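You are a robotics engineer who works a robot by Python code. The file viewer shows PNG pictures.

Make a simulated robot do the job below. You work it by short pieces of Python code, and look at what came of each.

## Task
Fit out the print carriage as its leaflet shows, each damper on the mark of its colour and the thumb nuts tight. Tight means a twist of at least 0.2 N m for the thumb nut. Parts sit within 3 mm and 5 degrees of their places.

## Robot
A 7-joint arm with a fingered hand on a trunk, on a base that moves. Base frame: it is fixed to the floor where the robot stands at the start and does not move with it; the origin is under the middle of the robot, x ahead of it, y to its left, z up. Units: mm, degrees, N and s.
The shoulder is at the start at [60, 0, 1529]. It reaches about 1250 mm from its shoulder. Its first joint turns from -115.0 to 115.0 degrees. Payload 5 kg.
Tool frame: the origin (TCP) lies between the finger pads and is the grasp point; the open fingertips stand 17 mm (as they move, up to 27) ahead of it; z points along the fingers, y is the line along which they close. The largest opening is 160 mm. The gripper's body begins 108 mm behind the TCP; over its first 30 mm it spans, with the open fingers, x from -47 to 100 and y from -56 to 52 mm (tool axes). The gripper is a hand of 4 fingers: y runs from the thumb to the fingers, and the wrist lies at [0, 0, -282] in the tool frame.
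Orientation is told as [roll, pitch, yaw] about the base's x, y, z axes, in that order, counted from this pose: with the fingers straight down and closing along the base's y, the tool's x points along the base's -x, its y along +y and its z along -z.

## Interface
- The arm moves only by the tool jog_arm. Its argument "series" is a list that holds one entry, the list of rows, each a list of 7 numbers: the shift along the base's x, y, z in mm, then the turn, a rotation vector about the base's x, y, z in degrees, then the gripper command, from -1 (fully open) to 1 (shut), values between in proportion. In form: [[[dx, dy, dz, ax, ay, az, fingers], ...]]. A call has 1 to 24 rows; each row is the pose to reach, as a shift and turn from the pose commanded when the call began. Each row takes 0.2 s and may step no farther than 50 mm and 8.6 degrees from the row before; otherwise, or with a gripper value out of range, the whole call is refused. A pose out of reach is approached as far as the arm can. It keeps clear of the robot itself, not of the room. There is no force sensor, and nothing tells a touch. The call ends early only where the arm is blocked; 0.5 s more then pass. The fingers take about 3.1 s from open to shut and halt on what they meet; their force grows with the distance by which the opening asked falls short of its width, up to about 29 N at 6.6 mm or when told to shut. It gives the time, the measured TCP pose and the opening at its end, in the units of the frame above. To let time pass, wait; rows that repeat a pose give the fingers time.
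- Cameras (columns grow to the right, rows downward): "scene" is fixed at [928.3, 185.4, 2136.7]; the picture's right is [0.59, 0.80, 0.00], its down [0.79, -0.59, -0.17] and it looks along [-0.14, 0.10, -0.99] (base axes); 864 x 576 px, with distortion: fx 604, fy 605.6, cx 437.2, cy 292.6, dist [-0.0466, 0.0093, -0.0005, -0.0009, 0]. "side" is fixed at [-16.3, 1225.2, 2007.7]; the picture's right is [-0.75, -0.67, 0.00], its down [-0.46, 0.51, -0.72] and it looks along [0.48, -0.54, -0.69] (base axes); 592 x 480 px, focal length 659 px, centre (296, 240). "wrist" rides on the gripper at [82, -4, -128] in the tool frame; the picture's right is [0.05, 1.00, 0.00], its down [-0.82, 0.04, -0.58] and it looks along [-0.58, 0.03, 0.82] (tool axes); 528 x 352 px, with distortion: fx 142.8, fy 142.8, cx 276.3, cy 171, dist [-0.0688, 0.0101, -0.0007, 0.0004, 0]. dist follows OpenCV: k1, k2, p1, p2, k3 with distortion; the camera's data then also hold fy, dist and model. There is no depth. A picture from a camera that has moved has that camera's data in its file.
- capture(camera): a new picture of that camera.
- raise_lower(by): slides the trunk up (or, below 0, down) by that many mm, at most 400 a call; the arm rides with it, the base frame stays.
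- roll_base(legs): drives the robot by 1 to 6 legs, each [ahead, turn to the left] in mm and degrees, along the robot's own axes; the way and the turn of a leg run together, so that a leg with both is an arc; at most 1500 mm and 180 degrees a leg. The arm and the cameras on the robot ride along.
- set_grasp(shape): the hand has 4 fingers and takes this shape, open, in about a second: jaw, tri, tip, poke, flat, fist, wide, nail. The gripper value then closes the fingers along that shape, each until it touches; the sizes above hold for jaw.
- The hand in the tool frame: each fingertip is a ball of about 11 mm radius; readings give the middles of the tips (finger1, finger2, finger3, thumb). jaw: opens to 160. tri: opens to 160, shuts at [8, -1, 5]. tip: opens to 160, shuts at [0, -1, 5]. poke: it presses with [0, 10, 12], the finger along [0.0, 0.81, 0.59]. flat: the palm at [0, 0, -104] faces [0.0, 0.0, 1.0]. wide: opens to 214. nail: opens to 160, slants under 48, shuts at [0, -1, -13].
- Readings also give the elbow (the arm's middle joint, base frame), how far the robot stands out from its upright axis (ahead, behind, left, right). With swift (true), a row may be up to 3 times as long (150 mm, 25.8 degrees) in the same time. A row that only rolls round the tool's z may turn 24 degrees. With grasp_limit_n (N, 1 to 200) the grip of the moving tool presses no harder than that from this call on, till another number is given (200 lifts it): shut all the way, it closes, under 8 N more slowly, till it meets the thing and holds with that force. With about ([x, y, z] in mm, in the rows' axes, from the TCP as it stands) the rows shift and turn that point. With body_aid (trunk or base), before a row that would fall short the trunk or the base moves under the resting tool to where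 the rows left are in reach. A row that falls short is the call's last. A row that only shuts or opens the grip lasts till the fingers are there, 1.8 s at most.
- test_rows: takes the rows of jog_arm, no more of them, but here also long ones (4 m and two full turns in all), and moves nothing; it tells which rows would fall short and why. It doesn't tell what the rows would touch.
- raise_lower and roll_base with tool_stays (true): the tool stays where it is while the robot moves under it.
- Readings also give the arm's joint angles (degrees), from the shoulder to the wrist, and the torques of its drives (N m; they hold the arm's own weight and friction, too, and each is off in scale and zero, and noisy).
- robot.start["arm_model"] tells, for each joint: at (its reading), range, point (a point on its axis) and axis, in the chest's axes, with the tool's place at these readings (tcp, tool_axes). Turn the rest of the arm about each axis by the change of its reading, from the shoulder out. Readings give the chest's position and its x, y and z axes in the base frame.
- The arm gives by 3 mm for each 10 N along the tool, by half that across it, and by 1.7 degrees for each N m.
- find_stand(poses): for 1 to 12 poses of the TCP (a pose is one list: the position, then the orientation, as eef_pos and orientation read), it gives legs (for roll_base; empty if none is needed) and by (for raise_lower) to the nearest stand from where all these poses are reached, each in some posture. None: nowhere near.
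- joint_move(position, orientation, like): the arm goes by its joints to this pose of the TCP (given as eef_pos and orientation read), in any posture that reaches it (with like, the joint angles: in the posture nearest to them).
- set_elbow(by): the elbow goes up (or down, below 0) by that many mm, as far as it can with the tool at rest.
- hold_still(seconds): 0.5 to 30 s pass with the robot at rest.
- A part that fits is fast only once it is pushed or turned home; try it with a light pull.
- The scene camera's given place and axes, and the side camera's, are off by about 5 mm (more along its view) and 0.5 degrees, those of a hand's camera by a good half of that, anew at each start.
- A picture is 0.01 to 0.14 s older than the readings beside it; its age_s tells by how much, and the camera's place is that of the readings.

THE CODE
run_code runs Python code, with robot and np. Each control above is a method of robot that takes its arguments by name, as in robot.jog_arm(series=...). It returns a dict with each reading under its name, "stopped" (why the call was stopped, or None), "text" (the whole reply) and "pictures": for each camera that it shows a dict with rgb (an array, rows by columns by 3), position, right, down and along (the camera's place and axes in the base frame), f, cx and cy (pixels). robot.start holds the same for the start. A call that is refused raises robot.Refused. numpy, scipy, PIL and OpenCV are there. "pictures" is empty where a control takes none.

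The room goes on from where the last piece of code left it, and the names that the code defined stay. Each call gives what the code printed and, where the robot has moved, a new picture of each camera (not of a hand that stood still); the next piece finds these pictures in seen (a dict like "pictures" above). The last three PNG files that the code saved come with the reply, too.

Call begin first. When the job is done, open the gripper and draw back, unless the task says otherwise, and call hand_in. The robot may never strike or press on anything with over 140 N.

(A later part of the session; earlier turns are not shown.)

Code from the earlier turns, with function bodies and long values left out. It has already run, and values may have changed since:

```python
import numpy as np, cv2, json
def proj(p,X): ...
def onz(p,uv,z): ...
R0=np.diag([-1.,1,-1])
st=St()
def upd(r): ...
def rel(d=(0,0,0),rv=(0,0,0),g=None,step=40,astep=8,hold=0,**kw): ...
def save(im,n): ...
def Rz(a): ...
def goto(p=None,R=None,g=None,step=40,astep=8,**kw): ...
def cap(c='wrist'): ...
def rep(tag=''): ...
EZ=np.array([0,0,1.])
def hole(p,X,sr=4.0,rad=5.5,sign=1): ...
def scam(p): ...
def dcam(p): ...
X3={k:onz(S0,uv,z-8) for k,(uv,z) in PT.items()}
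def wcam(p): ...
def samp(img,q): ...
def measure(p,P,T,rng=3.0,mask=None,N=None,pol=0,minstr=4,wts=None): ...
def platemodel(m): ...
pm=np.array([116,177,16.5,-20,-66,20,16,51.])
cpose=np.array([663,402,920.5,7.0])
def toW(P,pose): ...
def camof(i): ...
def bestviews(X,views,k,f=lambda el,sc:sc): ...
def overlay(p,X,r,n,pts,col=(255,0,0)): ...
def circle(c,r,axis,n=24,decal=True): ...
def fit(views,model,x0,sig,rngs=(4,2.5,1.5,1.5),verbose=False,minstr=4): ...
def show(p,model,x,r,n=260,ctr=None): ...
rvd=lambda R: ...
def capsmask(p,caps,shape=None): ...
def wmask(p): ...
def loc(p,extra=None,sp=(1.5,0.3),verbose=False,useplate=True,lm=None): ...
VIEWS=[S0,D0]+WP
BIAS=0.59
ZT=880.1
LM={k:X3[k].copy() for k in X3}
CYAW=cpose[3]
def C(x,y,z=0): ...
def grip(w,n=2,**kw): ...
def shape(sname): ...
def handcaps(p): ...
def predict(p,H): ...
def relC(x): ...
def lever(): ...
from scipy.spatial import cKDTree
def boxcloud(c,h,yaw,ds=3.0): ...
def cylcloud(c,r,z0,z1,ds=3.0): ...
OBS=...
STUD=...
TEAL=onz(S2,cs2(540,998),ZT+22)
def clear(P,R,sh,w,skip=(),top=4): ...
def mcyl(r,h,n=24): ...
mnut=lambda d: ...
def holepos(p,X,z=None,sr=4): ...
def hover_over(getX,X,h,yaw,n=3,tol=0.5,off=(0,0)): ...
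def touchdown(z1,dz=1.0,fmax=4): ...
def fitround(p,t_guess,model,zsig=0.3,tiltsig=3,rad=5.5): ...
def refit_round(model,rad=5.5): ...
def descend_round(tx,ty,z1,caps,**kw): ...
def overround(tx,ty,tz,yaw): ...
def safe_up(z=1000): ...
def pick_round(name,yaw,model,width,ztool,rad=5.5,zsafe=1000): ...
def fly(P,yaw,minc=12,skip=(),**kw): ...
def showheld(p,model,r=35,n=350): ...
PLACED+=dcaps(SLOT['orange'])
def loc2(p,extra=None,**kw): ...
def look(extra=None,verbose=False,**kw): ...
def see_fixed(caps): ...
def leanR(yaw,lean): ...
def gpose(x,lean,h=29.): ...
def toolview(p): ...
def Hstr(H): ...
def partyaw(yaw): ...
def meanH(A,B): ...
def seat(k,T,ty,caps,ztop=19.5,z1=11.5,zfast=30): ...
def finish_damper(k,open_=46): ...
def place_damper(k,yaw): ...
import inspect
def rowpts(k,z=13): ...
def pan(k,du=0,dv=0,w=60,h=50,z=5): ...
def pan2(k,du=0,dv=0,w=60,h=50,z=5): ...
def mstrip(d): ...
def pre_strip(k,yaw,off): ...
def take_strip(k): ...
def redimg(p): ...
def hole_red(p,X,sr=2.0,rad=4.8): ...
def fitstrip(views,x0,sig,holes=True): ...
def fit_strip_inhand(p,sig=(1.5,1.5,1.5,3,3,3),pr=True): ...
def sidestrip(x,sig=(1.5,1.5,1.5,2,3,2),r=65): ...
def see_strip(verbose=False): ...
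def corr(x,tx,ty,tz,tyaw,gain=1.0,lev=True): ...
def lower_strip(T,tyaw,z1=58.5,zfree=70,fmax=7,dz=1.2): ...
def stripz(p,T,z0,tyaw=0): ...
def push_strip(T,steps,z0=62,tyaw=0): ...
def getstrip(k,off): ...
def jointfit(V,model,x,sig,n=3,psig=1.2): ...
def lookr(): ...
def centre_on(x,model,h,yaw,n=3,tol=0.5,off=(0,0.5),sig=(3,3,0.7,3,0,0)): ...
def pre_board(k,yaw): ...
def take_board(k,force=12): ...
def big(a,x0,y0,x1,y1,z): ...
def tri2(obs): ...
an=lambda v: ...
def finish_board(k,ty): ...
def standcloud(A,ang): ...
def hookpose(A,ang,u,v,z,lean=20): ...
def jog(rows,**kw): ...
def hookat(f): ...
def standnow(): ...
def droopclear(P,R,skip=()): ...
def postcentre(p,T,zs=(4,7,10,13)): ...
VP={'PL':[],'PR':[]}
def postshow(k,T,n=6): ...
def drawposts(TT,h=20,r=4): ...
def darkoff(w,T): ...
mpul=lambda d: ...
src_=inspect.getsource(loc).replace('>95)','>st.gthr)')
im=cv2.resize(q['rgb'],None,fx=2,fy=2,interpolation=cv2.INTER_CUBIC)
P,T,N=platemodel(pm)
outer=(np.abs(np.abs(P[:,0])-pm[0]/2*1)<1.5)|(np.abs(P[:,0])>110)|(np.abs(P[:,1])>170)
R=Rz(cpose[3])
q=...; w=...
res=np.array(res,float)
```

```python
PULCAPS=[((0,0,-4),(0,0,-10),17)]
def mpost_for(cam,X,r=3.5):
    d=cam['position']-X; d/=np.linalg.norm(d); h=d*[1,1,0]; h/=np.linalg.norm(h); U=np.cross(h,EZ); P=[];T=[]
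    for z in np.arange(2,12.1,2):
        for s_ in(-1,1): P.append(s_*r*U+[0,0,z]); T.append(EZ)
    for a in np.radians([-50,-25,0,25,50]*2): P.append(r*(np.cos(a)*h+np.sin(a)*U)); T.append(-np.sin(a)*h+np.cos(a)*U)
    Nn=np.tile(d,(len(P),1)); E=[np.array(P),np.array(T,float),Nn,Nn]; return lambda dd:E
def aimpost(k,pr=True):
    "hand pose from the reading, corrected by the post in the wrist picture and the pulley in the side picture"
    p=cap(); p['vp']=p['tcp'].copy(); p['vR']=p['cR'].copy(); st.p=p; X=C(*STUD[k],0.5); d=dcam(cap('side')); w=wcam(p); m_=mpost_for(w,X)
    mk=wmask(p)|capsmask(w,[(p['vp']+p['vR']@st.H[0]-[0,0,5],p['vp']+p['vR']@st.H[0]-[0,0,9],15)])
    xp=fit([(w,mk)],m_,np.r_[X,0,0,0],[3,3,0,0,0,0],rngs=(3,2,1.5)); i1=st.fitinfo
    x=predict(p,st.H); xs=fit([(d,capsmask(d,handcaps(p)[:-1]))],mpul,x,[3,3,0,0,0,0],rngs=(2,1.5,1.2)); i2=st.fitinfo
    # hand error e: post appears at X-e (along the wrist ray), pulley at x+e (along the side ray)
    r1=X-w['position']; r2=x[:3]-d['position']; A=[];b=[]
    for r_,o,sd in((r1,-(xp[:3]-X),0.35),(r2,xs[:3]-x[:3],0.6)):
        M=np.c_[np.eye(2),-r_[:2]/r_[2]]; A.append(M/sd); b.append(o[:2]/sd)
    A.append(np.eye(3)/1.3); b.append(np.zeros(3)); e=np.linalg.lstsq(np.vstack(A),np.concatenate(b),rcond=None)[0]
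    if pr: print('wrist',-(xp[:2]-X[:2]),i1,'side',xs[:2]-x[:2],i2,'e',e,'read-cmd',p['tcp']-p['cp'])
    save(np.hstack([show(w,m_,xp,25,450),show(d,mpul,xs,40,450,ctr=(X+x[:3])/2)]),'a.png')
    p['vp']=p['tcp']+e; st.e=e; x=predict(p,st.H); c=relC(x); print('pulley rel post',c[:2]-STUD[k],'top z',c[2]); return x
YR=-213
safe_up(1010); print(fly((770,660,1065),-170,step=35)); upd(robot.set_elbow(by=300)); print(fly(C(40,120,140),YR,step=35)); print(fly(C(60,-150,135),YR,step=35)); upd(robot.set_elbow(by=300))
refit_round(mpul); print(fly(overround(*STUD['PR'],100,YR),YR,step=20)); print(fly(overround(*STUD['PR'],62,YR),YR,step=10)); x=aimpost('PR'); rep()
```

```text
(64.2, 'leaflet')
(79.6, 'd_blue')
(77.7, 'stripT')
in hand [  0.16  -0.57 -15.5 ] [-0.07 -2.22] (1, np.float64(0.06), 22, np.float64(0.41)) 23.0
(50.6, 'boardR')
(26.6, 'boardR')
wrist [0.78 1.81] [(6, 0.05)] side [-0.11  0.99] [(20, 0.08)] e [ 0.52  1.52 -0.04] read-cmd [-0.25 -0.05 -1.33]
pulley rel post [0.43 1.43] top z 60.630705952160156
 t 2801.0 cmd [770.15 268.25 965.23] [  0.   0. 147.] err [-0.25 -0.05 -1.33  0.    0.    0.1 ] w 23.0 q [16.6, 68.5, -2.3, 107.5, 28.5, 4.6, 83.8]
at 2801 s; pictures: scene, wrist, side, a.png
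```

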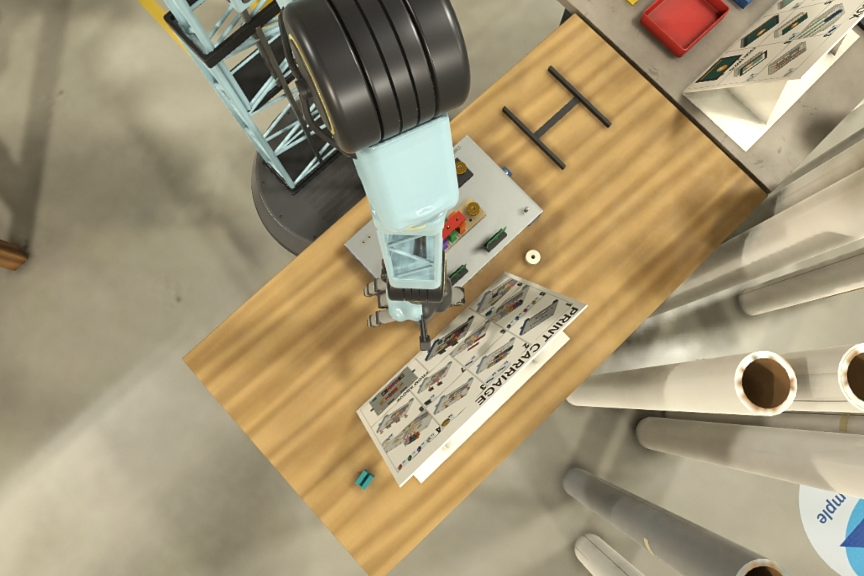

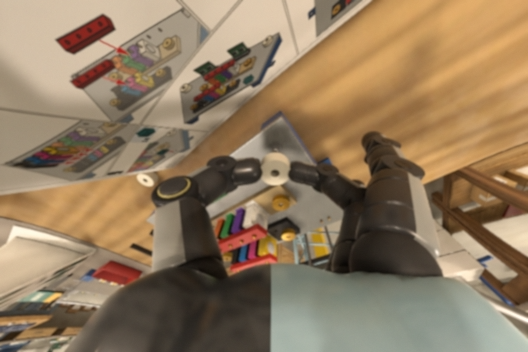

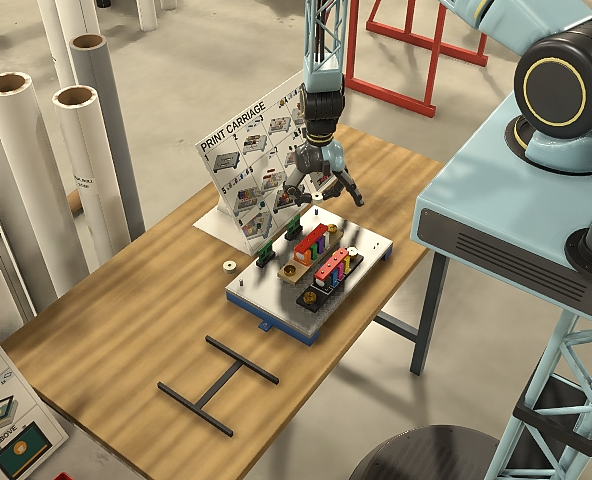

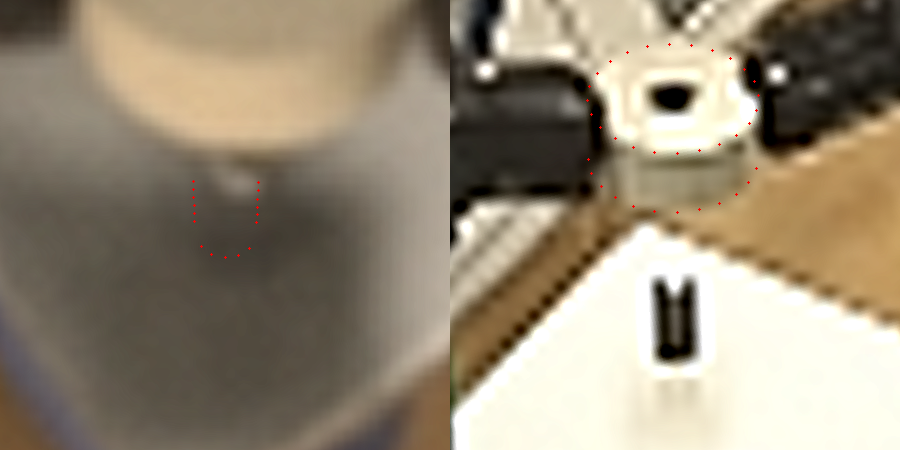

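```python
def aimpost(k,nut,pr=True,img=True):
    p=cap(); p['vp']=p['tcp'].copy(); p['vR']=p['R'].copy(); st.p=p; d=dcam(cap('side')); w=wcam(p); X=C(*STUD[nut],27.0)
    mk=wmask(p)|capsmask(w,[(p['vp']+p['vR']@st.H[0]-[0,0,5],p['vp']+p['vR']@st.H[0]-[0,0,9],16)])
    xn=fit([(w,mk)],mnut,np.r_[X,0,0,0],[3,3,0,0,0,0],rngs=(3,2,1.5)); i1=st.fitinfo
    x=predict(p,st.H); uv,pk=hole(d,x[:3],4,6.5); xh=onz(d,uv,x[2])
    r1=X-w['position']; r2=x[:3]-d['position']; A=[];b=[]
    for r_,o,sd in((r1,-(xn[:3]-X),0.7 if i1[0][0]>12 else 9),(r2,xh-x[:3],0.4 if pk>40 else 9)):
        M=np.c_[np.eye(2),-r_[:2]/r_[2]]; A.append(M/sd); b.append(o[:2]/sd)
    A.append(np.eye(3)/1.2); b.append(np.zeros(3)); e=np.linalg.lstsq(np.vstack(A),np.concatenate(b),rcond=None)[0]
    if img: save(np.hstack([show(w,mnut,xn,30,450),overlay(d,(C(*STUD[k],0)+x[:3])/2,40,450,np.vstack([circle(xh,4.5,EZ,12)[0],circle(C(*STUD[k],.5),3.5,EZ,12)[0]]))]),'a.png')
    p['vp']=p['tcp']+e; p['y']=np.r_[p['vp']-p['cp'],0,0,0]; x2=predict(p,st.H); c=relC(x2)
    if pr: print('wrist',-(xn[:2]-X[:2]),i1,'side',xh[:2]-x[:2],round(pk),'e',e,'| rel post',c[:2]-STUD[k],'top z %.1f'%c[2])
    return x2
x=aimpost('PR','TR')
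for z in(48,40,37):
    d=C(*STUD['PR'],z)-x[:3]; d[:2]*=0.8; rel(d,step=6); x=aimpost('PR','TR')
```

```text
wrist [-0.71 -0.07] [(30, 0.29)] side [0.07 0.96] 311 e [-0.1   0.62 -0.05] | rel post [-0.29  0.61] top z 60.6
wrist [ 0.97 -1.08] [(31, 0.24)] side [ 0.81 -0.11] 302 e [ 0.85 -0.45 -0.25] | rel post [ 0.93 -1.44] top z 48.7
wrist [ 0.9  -0.27] [(29, 0.27)] side [1.53 0.8 ] 244 e [ 1.28  0.47 -0.06] | rel post [0.02 0.31] top z 39.8
wrist [ 0.4  -0.33] [(30, 0.26)] side [1.35 0.23] 274 e [0.99 0.16 0.16] | rel post [0.12 0.19] top z 37.1
at 2804 s; pictures: scene, wrist, side, a.png
```

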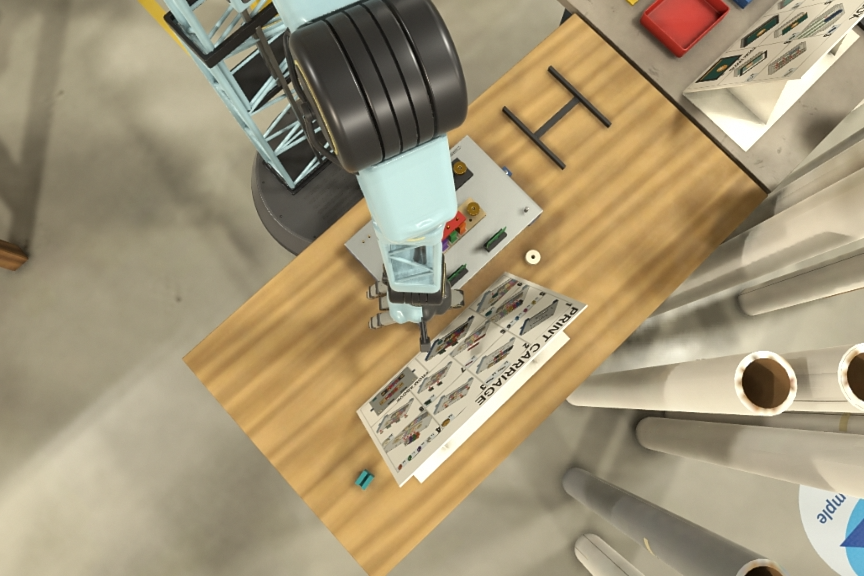

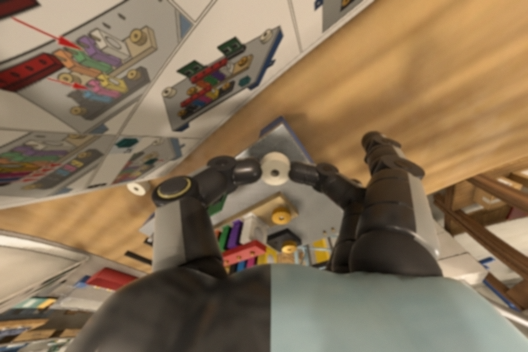

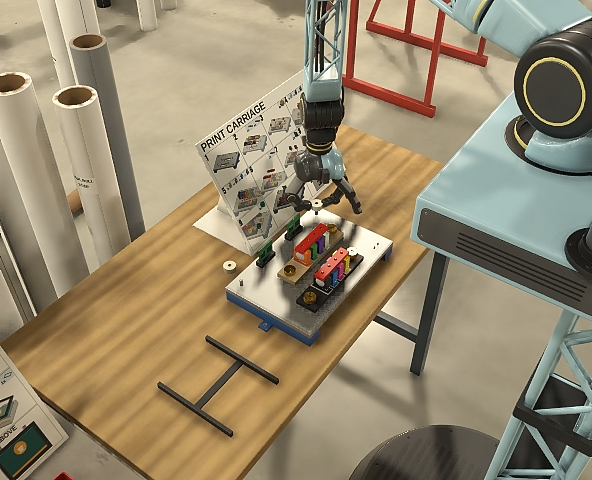

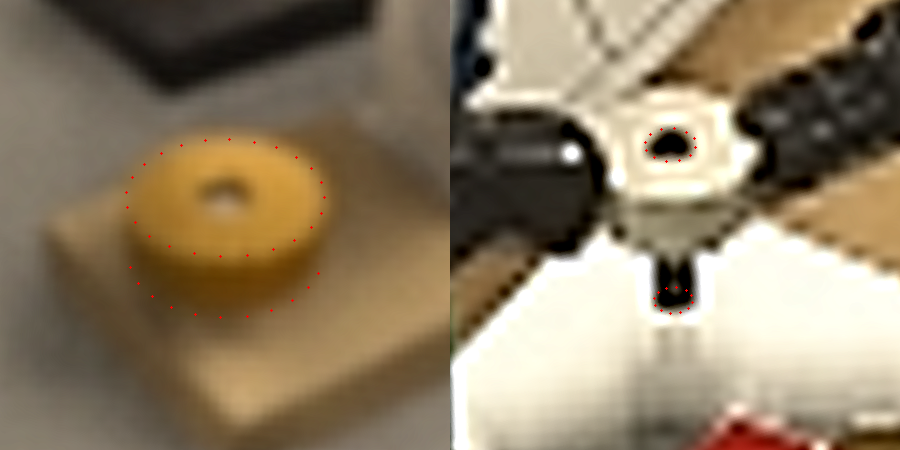

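```python
def lower_pul(k,nut,x,z1=13.0,fmax=6):
    j0=None; tr=[]
    for i in range(30):
        c=relC(x)
        if c[2]<z1+0.4: break
        d=C(*STUD[k],0)-x[:3]; d[:2]*=0.5 if c[2]>31 else 0.1; d[2]=-min(1.5 if c[2]>27 else 2.2,c[2]-z1); rel(d); x=aimpost(k,nut,pr=False,img=False); c=relC(x)
        j=(st.r['joint torques'][1]+st.p['r']['joint torques'][1])/2; ze=st.p['y'][2]
        if j0 is None: j0=j; z0=ze
        F=(j-j0)/lever(); tr.append('(%.1f %.1f z%.1f F%.0f e%.1f)'%(c[0]-STUD[k][0],c[1]-STUD[k][1],c[2],F,ze-z0))
        if F>fmax or ze-z0>2.6: tr.append('contact'); break
    print(' '.join(tr)); return x
rel(Rz(CYAW)@[-0.4,-0.3,0]); x=aimpost('PR','TR'); x=lower_pul('PR','TR',x); x=aimpost('PR','TR'); print(st.r['gripper_width'],st.r['fingertips'])
```

```text
wrist [ 0.37 -0.25] [(31, 0.24)] side [1.11 0.45] 263 e [0.84 0.29 0.06] | rel post [0.09 0.32] top z 37.0
(0.2 0.4 z35.5 F0 e0.0) (-0.4 -0.7 z34.2 F2 e0.2) (-1.2 -0.3 z32.7 F-1 e0.2) (-0.4 0.7 z31.3 F1 e0.3) (0.1 0.5 z29.6 F2 e0.1) (0.3 0.0 z28.3 F0 e0.3) (0.6 -0.0 z27.4 F-1 e0.9) (-0.2 0.6 z25.1 F3 e0.1) (0.2 0.2 z23.2 F1 e0.4) (1.1 -0.8 z21.9 F-1 e1.3) (-1.1 1.4 z18.0 F1 e-0.4) (-0.8 1.0 z15.3 F-0 e-0.9) (-0.3 0.3 z14.3 F2 e0.3) (-0.1 0.3 z14.1 F5 e1.4) (-0.2 0.3 z14.2 F5 e2.6) contact
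wrist [0.17 0.49] [(30, 0.31)] side [-0.72  1.74] 232 e [-0.37  1.08 -0.53] | rel post [-0.26  0.35] top z 14.2
22.9 [[30.4, 95.6, 5.2], [0.3, 21.2, -12.7], [-29.6, 96.8, 3.6], [0.2, -25.2, -13.7]]
at 2812 s; pictures: scene, wrist, side, a.png
```

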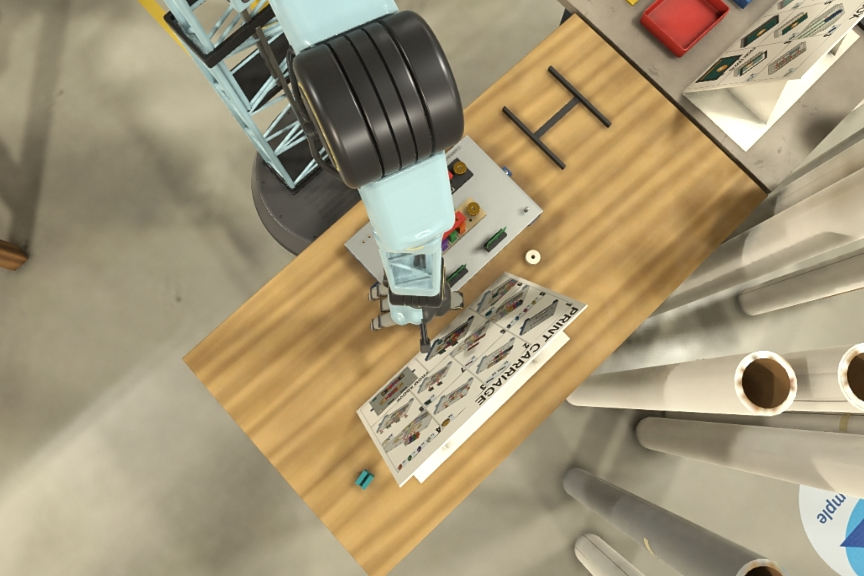

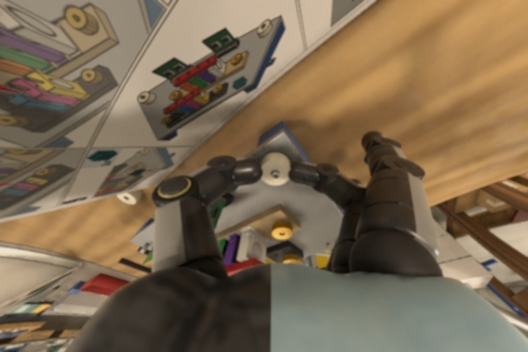

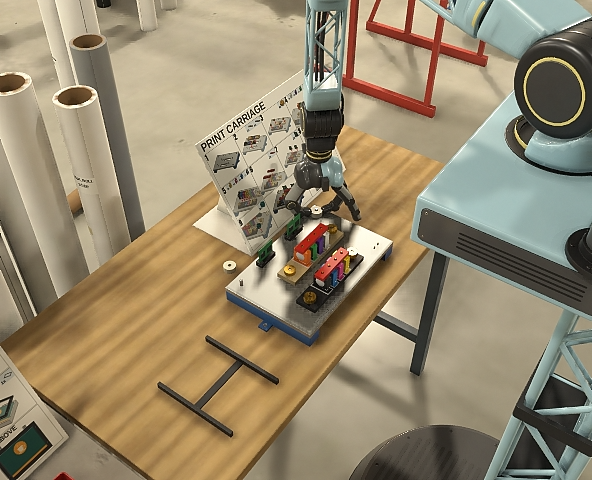

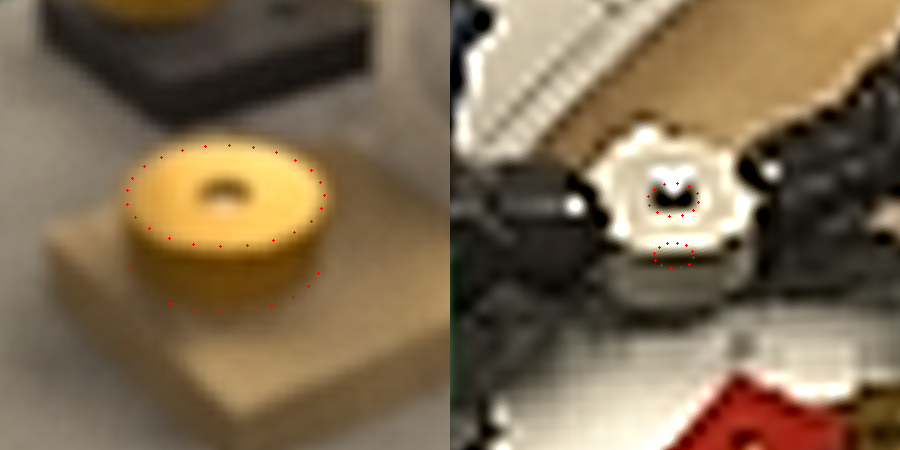

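```python
rel((0,0,2.8),step=1.4); grip(40,2,grasp_limit_n=8); rel((0,0,40),step=10); rel((0,0,70),step=25)
def addpul(k):
    OBS['pul'+k]=boxcloud(C(*STUD[k],7.5),np.array([15,15,7.]),CYAW); PLACED.append((C(*STUD[k],5),C(*STUD[k],12),17))
addpul('PR'); goto(st.cp+[0,0,25],YR); st.yaw=YR
print(fly(C(40,-50,140),-170)); print(fly(C(40,140,140),-90)); shape('tip'); grip(40,3,grasp_limit_n=6); upd(robot.set_elbow(by=300))
P=np.r_[X3['pul1'][:2],ZT+20]
for yw in range(-48,0,6): print(yw,clear(P,yw,'tip',40,('pul1',),3),droopclear(P,yw,('pul1',)))
for yw in (-90,-70,-50): print('PL',yw,clear(C(*STUD['PL'],21),yw,'tip',40,('pul1','studPL','plate'),3))
```

```text
(79.7, 'stripT')
(73.3, 'leaflet')
-48 [(-1.0, 'plate'), (3.1, 'boardL'), (15.5, 'bpins')] (82.1, 'leaflet')
-42 [(1.9, 'plate'), (7.2, 'boardL'), (20.0, 'bpins')] (89.5, 'plate')
-36 [(5.2, 'plate'), (11.9, 'boardL'), (24.3, 'bpins')] (81.1, 'plate')
-30 [(8.9, 'plate'), (17.1, 'boardL'), (21.0, 'leaflet')] (72.4, 'plate')
-24 [(13.0, 'plate'), (17.0, 'leaflet'), (22.3, 'boardL')] (63.4, 'plate')
-18 [(13.1, 'leaflet'), (17.4, 'plate'), (27.5, 'boardL')] (54.2, 'plate')
-12 [(9.2, 'leaflet'), (22.2, 'plate'), (33.0, 'boardL')] (44.8, 'plate')
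-6 [(5.3, 'leaflet'), (27.1, 'plate'), (38.7, 'boardL')] (35.3, 'plate')
PL -90 [(56.2, 'boardL'), (57.7, 'leaflet'), (60.1, 'headT')]
PL -70 [(47.3, 'headT'), (49.9, 'studTL'), (52.1, 'boardL')]
PL -50 [(36.2, 'headT'), (38.6, 'studTL'), (40.4, 'boardL')]
at 2827 s; pictures: scene, wrist, side
```

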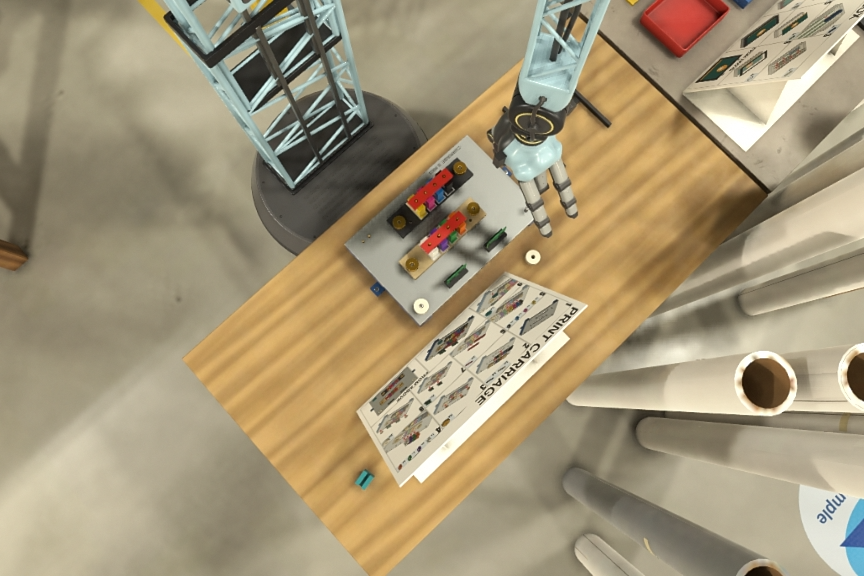

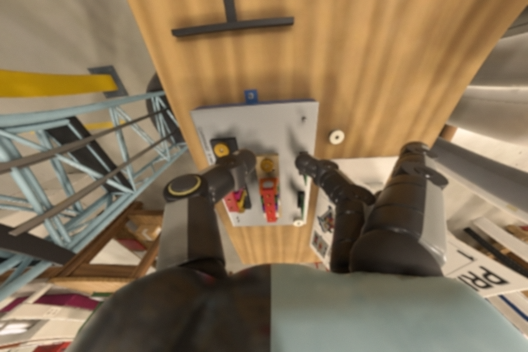

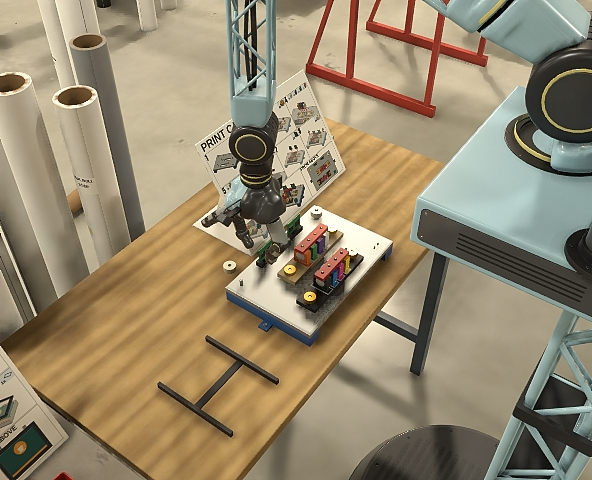

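```python
yaw=-21; X=X3['pul1'].copy(); print(fly(C(110,150,140),yaw)); print(fly(np.r_[X[:2],1030],yaw)); print(fly(np.r_[X[:2],ZT+70],yaw,minc=10,skip=('pul1',),step=20))
p=look(verbose=True,lm={k:v for k,v in LM.items() if k!='pul1'}); X2=holepos(p,X); print('seen at',X2-X); assert np.linalg.norm(X2-X)<3.5
print(fly(np.r_[X[:2],ZT+44],yaw,minc=10,skip=('pul1',),step=13)); X=hover_over(holepos,X,ZT+42,yaw,off=(0,0.5)); rel((0,0,-15),step=8); X=hover_over(holepos,X,ZT+26,yaw,n=2,off=(0,0.5))
touchdown(st.cp[2]-9.5,fmax=3.5); p0=look(); print(p0['vR'].T@(X-p0['vp']),p0['r']['fingertips']); save(overlay(wcam(p0),X,45,500,circle(X,15,EZ)[0]),'a.png')
```

```text
(81.4, 'boardL')
(63.5, 'boardL')
(32.0, 'leaflet')
loc [-1.93 -0.22 -1.24  0.16 -0.05 -0.01] sd [0.16 0.43 0.94] edges 66 0.05 pts 0 0 | read [-1.7   0.25  0.6 ]
seen at [-0.03 -0.41  0.  ]
(23.1, 'leaflet')
hover [821.36 521.31 893.39] left [-0.06 -0.22 -0.83] sd [0.09 0.13 0.33]
hover [821.39 521.35 893.39] left [ 0.32 -0.74  0.15] sd [0.09 0.1  0.24]
[(26.3, 25.9, 0.0), (25.3, 24.3, 0.5), (24.3, 23.4, -1.0), (23.3, 22.2, -0.9), (22.3, 21.3, 0.1), (21.3, 19.7, -0.3), (20.3, 19.7, -0.4), (19.3, 18.6, -0.8), (18.3, 17.9, 0.9), (17.8, 17.7, 3.5)]
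[-0.02 -0.76  4.51] [[30.1, 124.0, -14.8], [0.1, 31.0, 6.2], [-29.5, 124.4, -14.4], [-0.1, -31.9, 4.1]]
at 2840 s; pictures: scene, wrist, side, a.png
```

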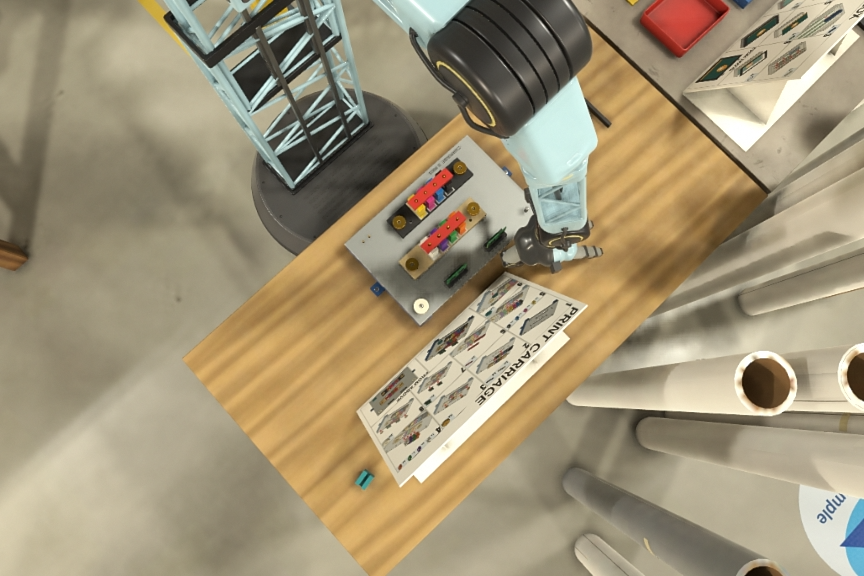

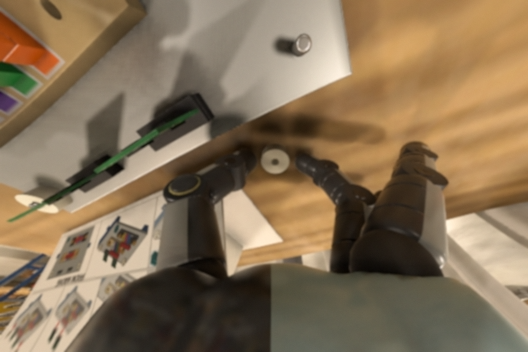

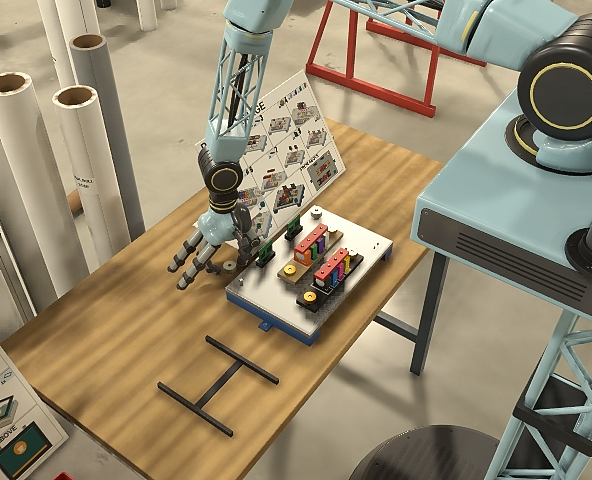

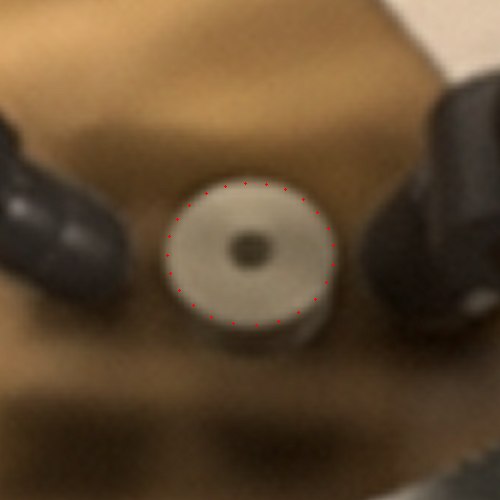

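```python
rel((0,0,0.5)); p0=look(); t1=p0['vR'].T@(X-p0['vp']); print(t1); LM.pop('pul1'); OBS.pop('pul1')
grip(0,3,grasp_limit_n=6); rel((0,0,16),step=6); st.H=(t1,R0.copy()); refit_round(mpul); ims=[showheld(st.p if False else look(),mpul,30,400)]
rel((0,0,50),step=12); refit_round(mpul); p=look(); ims.append(showheld(p,mpul,30,400))
x,q=fitround(p,st.H[0],mpul,zsig=1.5); print('free z',R0@x[:3],x[4:],st.fitsd); save(np.hstack(ims),'a.png'); print(st.r['fingertips'])
```

```text
[-0.79 -1.1   4.53]
in hand [-0.17 -0.04  4.53] [-0.91 -0.29] (1, np.float64(0.03), 22, np.float64(0.13)) 23.7
in hand [-0.23 -0.07  4.53] [-1.   -0.01] (1, np.float64(0.02), 21, np.float64(0.17)) 23.7
free z [ 0.07 -0.09  4.03] [-1.16  0.08] [0.6  0.11 1.   0.   2.03 1.35]
[[30.2, 95.0, 5.5], [0.1, 21.6, 6.1], [-30.2, 94.3, 4.9], [0.2, -25.1, 4.1]]
at 2845 s; pictures: scene, wrist, side, a.png
```

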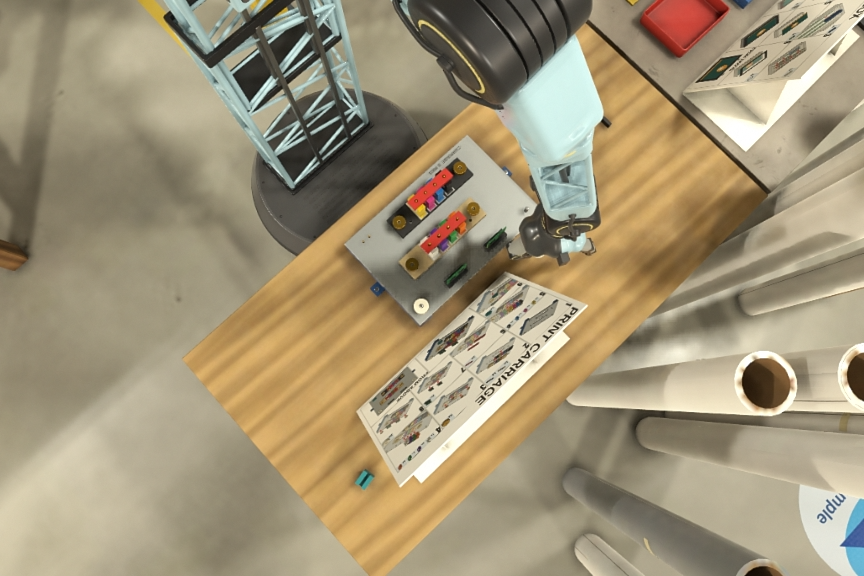

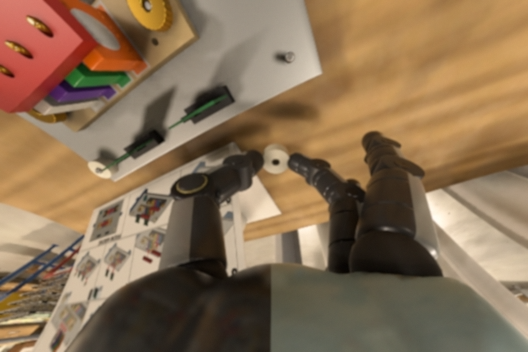

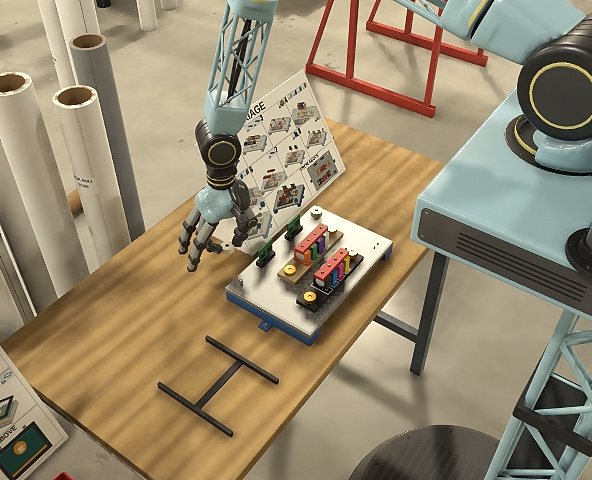

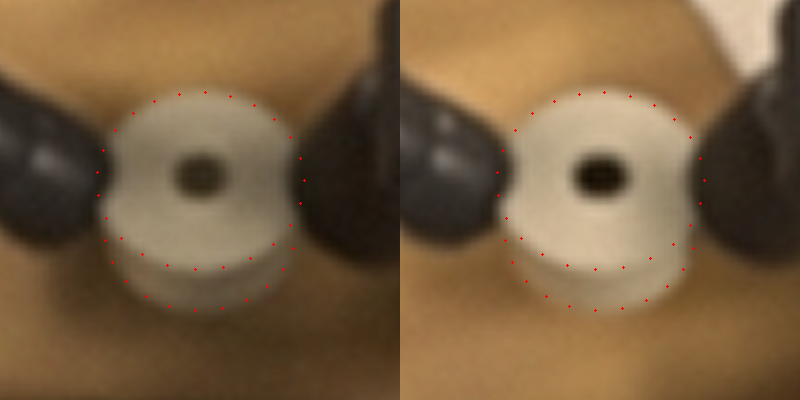

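```python
for yw in(-10,-15,-21): print(yw,clear(C(*STUD['PL'],18),yw,'tip',40,('studPL','plate'),3))
YL=-15; rel((0,0,50),step=15); print(fly(overround(*STUD['PL'],80,YL),YL,step=20)); refit_round(mpul)
goto(overround(*STUD['PL'],48,YL),step=10); see=see_fixed(PULCAPS); see(True); descend_round(*STUD['PL'],38,PULCAPS,dz=2.5); x=see(True); print(relC(x)[:3]-np.r_[STUD['PL'],0])
d=dcam(cap('side')); s=scam(cap('scene')); uv,pk=hole(d,x[:3],4,6.5); print(onz(d,uv,x[2])-x[:3],pk)
pts=np.vstack([circle(x[:3],4.5,EZ,12)[0],circle(C(*STUD['PL'],.5),3.5,EZ,12)[0]]); save(np.hstack([overlay(c,C(*STUD['PL'],20),40,450,pts) for c in(wcam(st.p),d)]),'a.png')
```

```text
-10 [(4.8, 'boardL'), (30.2, 'bpins'), (33.7, 'headT')]
-15 [(9.3, 'boardL'), (31.8, 'headT'), (32.4, 'bpins')]
-21 [(15.0, 'boardL'), (30.3, 'headT'), (35.4, 'bpins')]
(32.8, 'boardL')
in hand [-0.2  -0.04  4.53] [-0.47 -0.26] (1, np.float64(0.01), 21, np.float64(0.13)) 23.7
loc [ 0.13 -1.19 -0.74  0.13 -0.07 -0.05] sd [1.49 0.29 1.12] edges 32 0.06 pts 0 0 | read [ 0.21 -0.43 -0.06]
(0.0 0.9 z45.1 F0 e0.0) (0.0 0.4 z42.5 F2 e-0.1) (-0.2 0.0 z40.0 F1 e-0.1) (0.6 -0.6 z37.9 F1 e-0.2)
loc [ 0.57 -0.49 -0.53  0.14 -0.06 -0.15] sd [0.77 0.23 1.11] edges 28 0.08 pts 0 0 | read [ 0.48 -0.46 -1.06]
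[ 0.63 -0.63 37.96]
[-0.18  0.36  0.  ] 215.02804299395657
at 2851 s; pictures: scene, wrist, side, a.png
```

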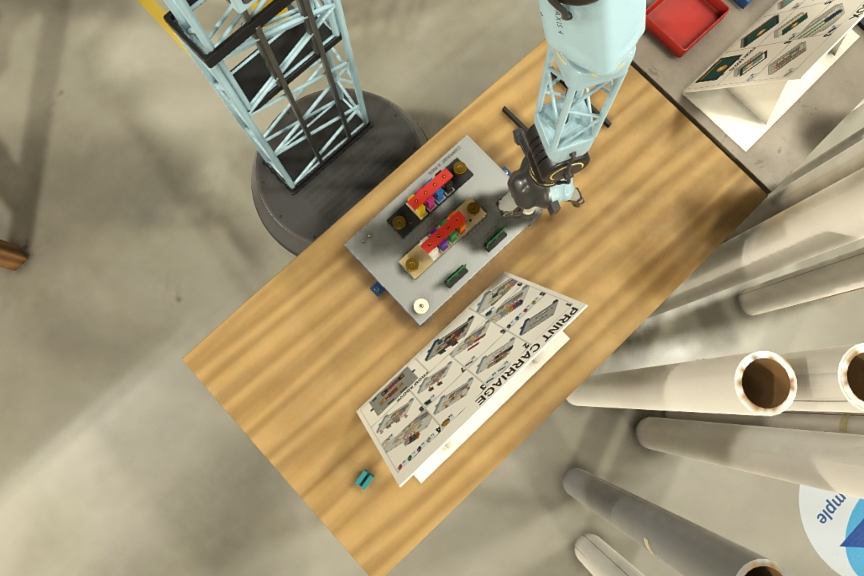

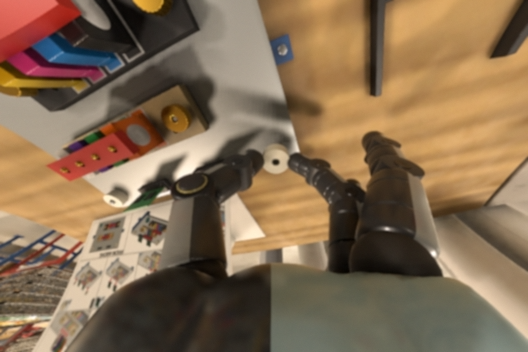

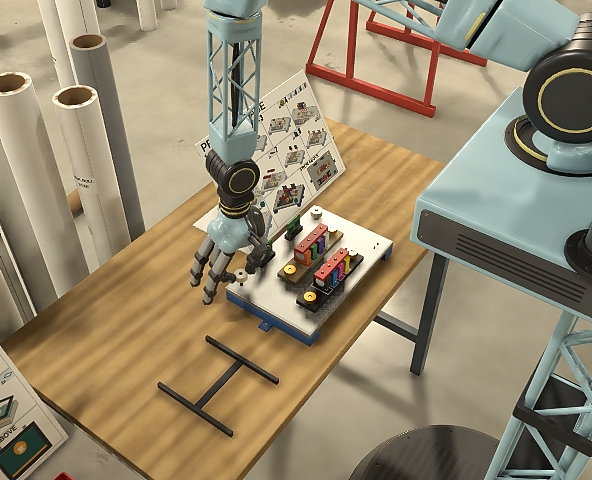

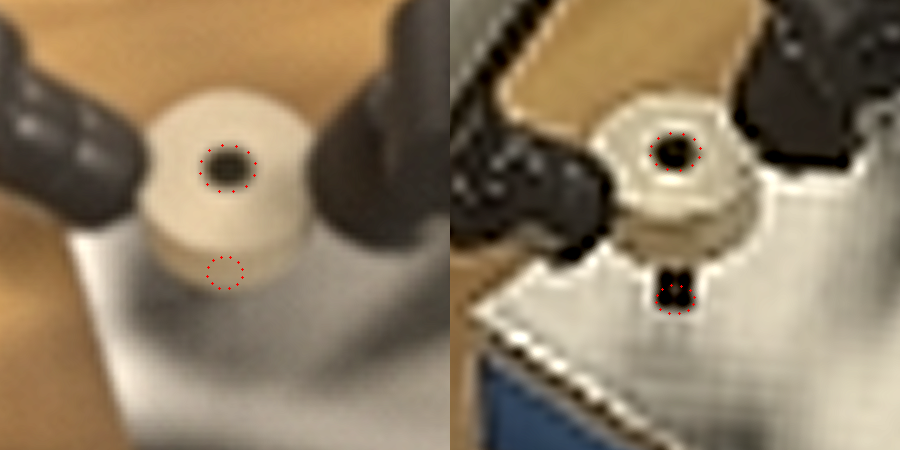

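```python
YL=-22; goto(st.cp,YL); st.yaw=YL; x=aimpost('PL','TL'); x=lower_pul('PL','TL',x); x=aimpost('PL','TL'); print(st.r['gripper_width'],st.r['fingertips'])
```

```text
wrist [ 0.1  -0.55] [(25, 0.28)] side [-0.08 -0.03] 237 e [-0.04 -0.13  0.02] | rel post [ 0.12 -0.2 ] top z 37.5
(0.3 -0.5 z37.5 F0 e0.0) (-0.5 0.9 z35.8 F0 e-0.1) (0.6 -1.1 z33.4 F0 e-1.0) (-0.2 0.2 z31.9 F-1 e-1.1) (0.5 0.3 z30.5 F2 e-1.0) (-0.0 0.3 z29.2 F0 e-0.8) (-0.0 0.4 z27.3 F-0 e-1.2) (-0.3 -0.0 z27.1 F-0 e0.1) (-0.3 -0.4 z24.7 F-1 e-0.8) (0.1 -0.7 z23.0 F-0 e-0.3) (-0.8 -0.3 z20.6 F1 e-0.5) (-1.1 1.4 z18.1 F2 e-0.8) (-0.7 0.7 z15.5 F-0 e-1.2) (-0.1 0.8 z15.1 F6 e0.6) contact
wrist [ 0.13 -0.6 ] [(30, 0.33)] side [-0.19  0.58] 164 e [-0.16  0.34  0.11] | rel post [-0.09  0.78] top z 15.1
23.7 [[30.2, 95.0, 5.5], [0.1, 21.6, 6.1], [-30.2, 94.3, 4.9], [0.2, -25.1, 4.1]]
at 2860 s; pictures: scene, wrist, side, a.png
```

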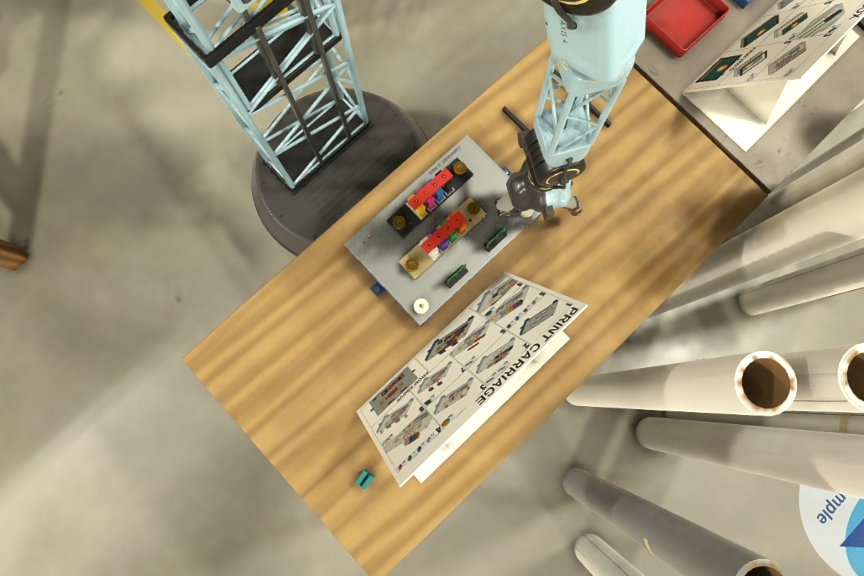

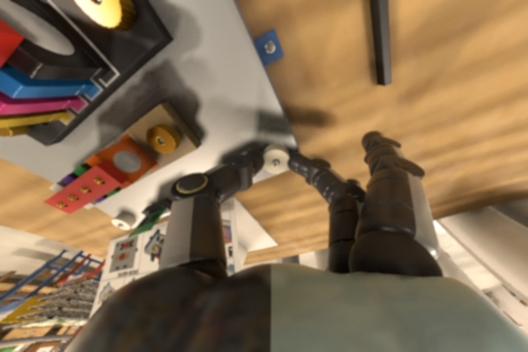

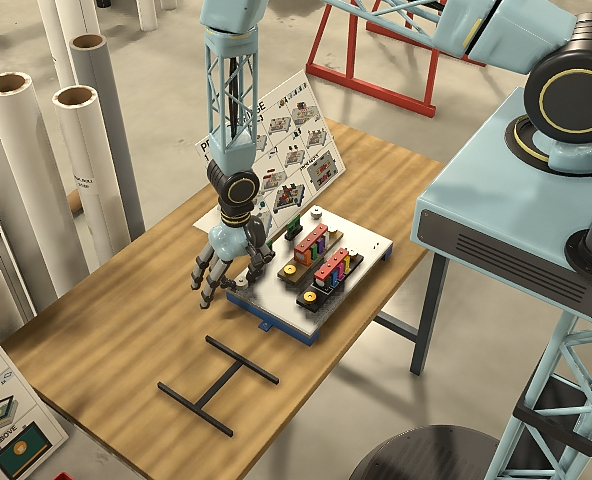

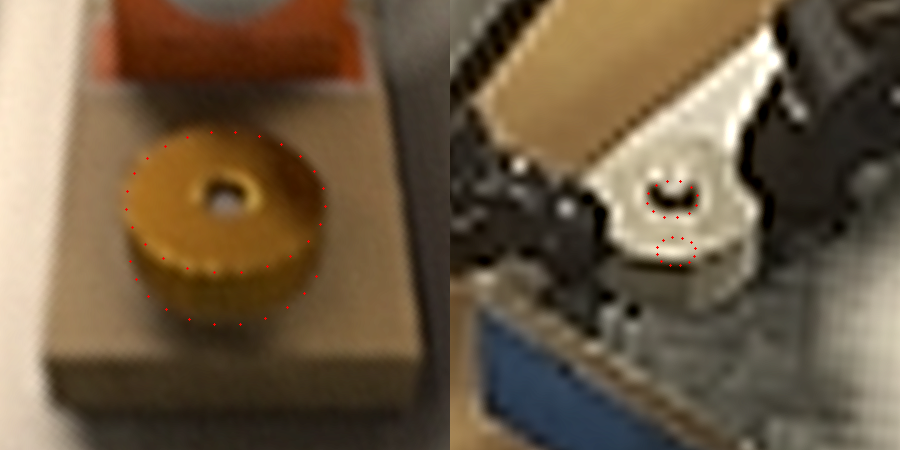

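```python
rel((0,0,-1.2)); rel((0,0,2.4),step=1.2); grip(38,2,grasp_limit_n=6); rel((0,0,40),step=10); rel((0,0,70),step=25); addpul('PL'); goto(st.cp+[0,0,10],YL)
print(TEAL, OBS['teal'].min(0),OBS['teal'].max(0))
L=bestviews(np.array([975.6,-21,892]),VIEWS[2:],3); ims=[overlay(w,[975.6,-21,892],35,350,np.zeros((0,3))) for s_,el,w in L]+[overlay(scam(cap('scene')),[975.6,-21,892],35,350,np.zeros((0,3)))]
print([(round(el),np.round(w['position'])) for s_,el,w in L]); save(np.hstack(ims),'a.png')
print(robot.find_stand(poses=[[975.6,-21,905,0,0,-100],list(C(-90,-134,20))+[0,0,-174]]))
```

```text
[975.56 -21.03 902.1 ] [955.56 -41.03 880.1 ] [995.56  -1.03 906.1 ]
[(34, array([ 686.,   19., 1092.])), (28, array([ 737.,  347., 1127.])), (26, array([ 602.,  394., 1158.]))]
{'stopped': None, 'text': 'legs: [[0.0, -26.6], [167.7, 0.0], [0.0, 26.6]]\nby: 0.0', 'legs': [[0.0, -26.6], [167.7, 0.0], [0.0, 26.6]], 'by': 0.0, 'pictures': {}}
at 2866 s; pictures: scene, wrist, side, a.png
```

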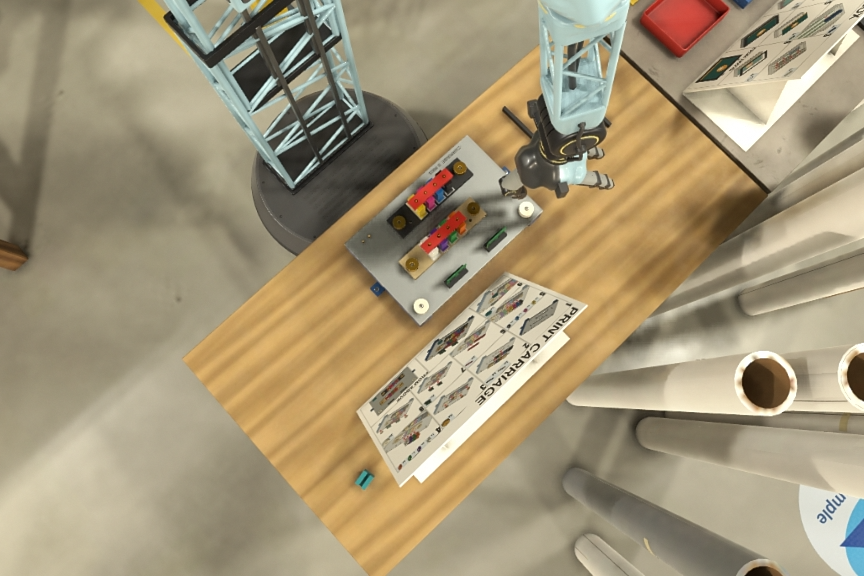

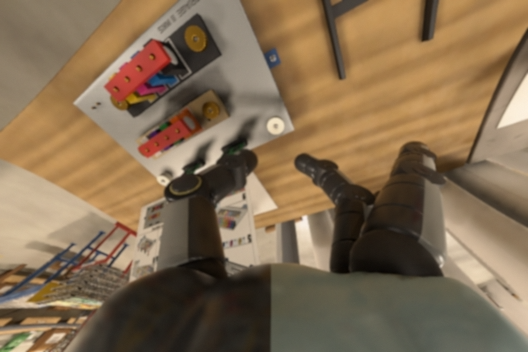

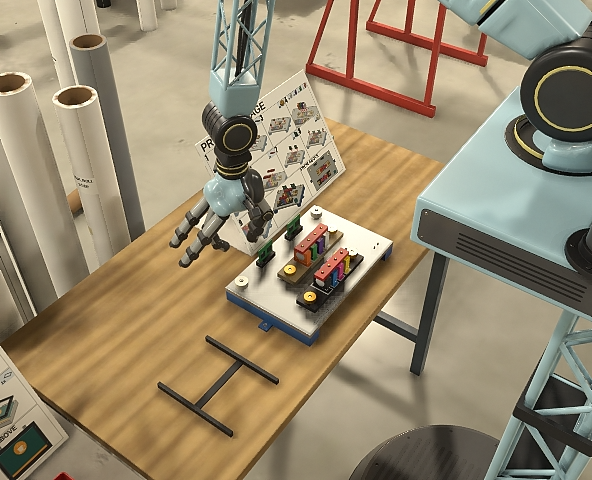

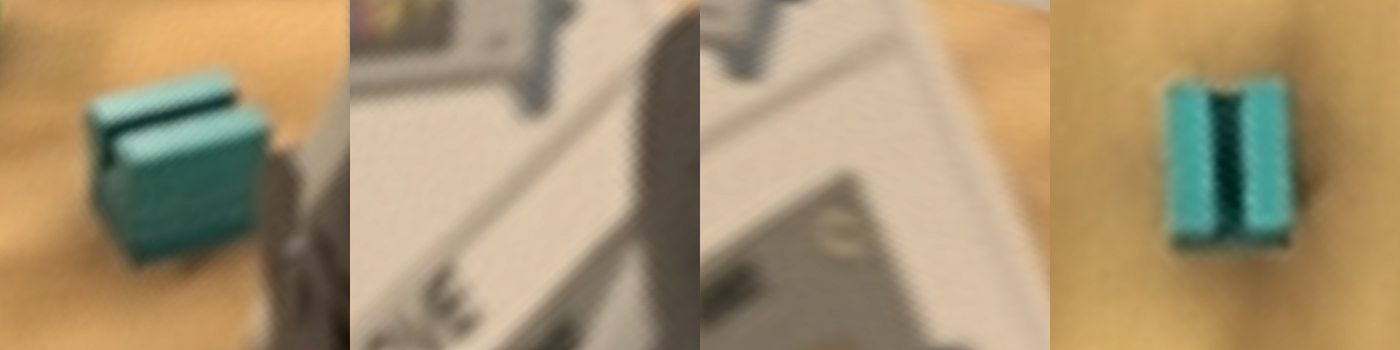

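```python
print(fly(C(0,100,160),-60)); print(fly(C(-40,-150,160),-170)); print(fly((720,20,1080),-256)); upd(robot.set_elbow(by=300))
c0=st.r['chest position'][2]; upd(robot.raise_lower(by=-110)); st.cp[2]+=st.r['chest position'][2]-c0; rep()
for lean in(0,-10,-15,-20):
    R=leanR(-256,lean); P=np.array([975.6,-21,ZT+22]); w=P+R@[0,0,-282.]
    print(lean,clear(P,R,'tip',36,('teal',),2),'wrist',w,'to leaflet',cKDTree(OBS['leaflet']).query(w)[0].round(), robot.test_rows(series=[[list(P+[0,0,h]-st.cp)+list(rvd(R@st.cR.T))+[st.g] for h in(70,0)]])['text'].split('\n')[0][:170])
```

```text
(85.4, 'stripK')
(81.1, 'd_orange')
(106.5, 'stripT')
 t 2876.9 cmd [720.   20.  970.2] [  0.   0. 104.] err [-0.4   0.2   0.1   0.29  0.07  0.2 ] w 38.4 q [40.0, 57.5, -3.9, 106.5, 11.7, 16.7, 119.4]
Traceback (most recent call last):
  File "code165", line 6, in <module>
    print(lean,clear(P,R,'tip',36,('teal',),2),'wrist',w,'to leaflet',cKDTree(OBS['leaflet']).query(w)[0].round(), robot.test_rows(series=[[list(P+[0,0,h]-st.cp)+list(rvd(R@st.cR.T))+[st.g] for h in(70,0)]])['text'].split('\n')[0][:170])
                                                                      ^^^^^^^^^^^^^^^^^^^^^^^^^^^^^^^^^^^^^^^^^
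AttributeError: 'float' object has no attribute 'round'
at 2877 s; pictures: scene, wrist, side
```

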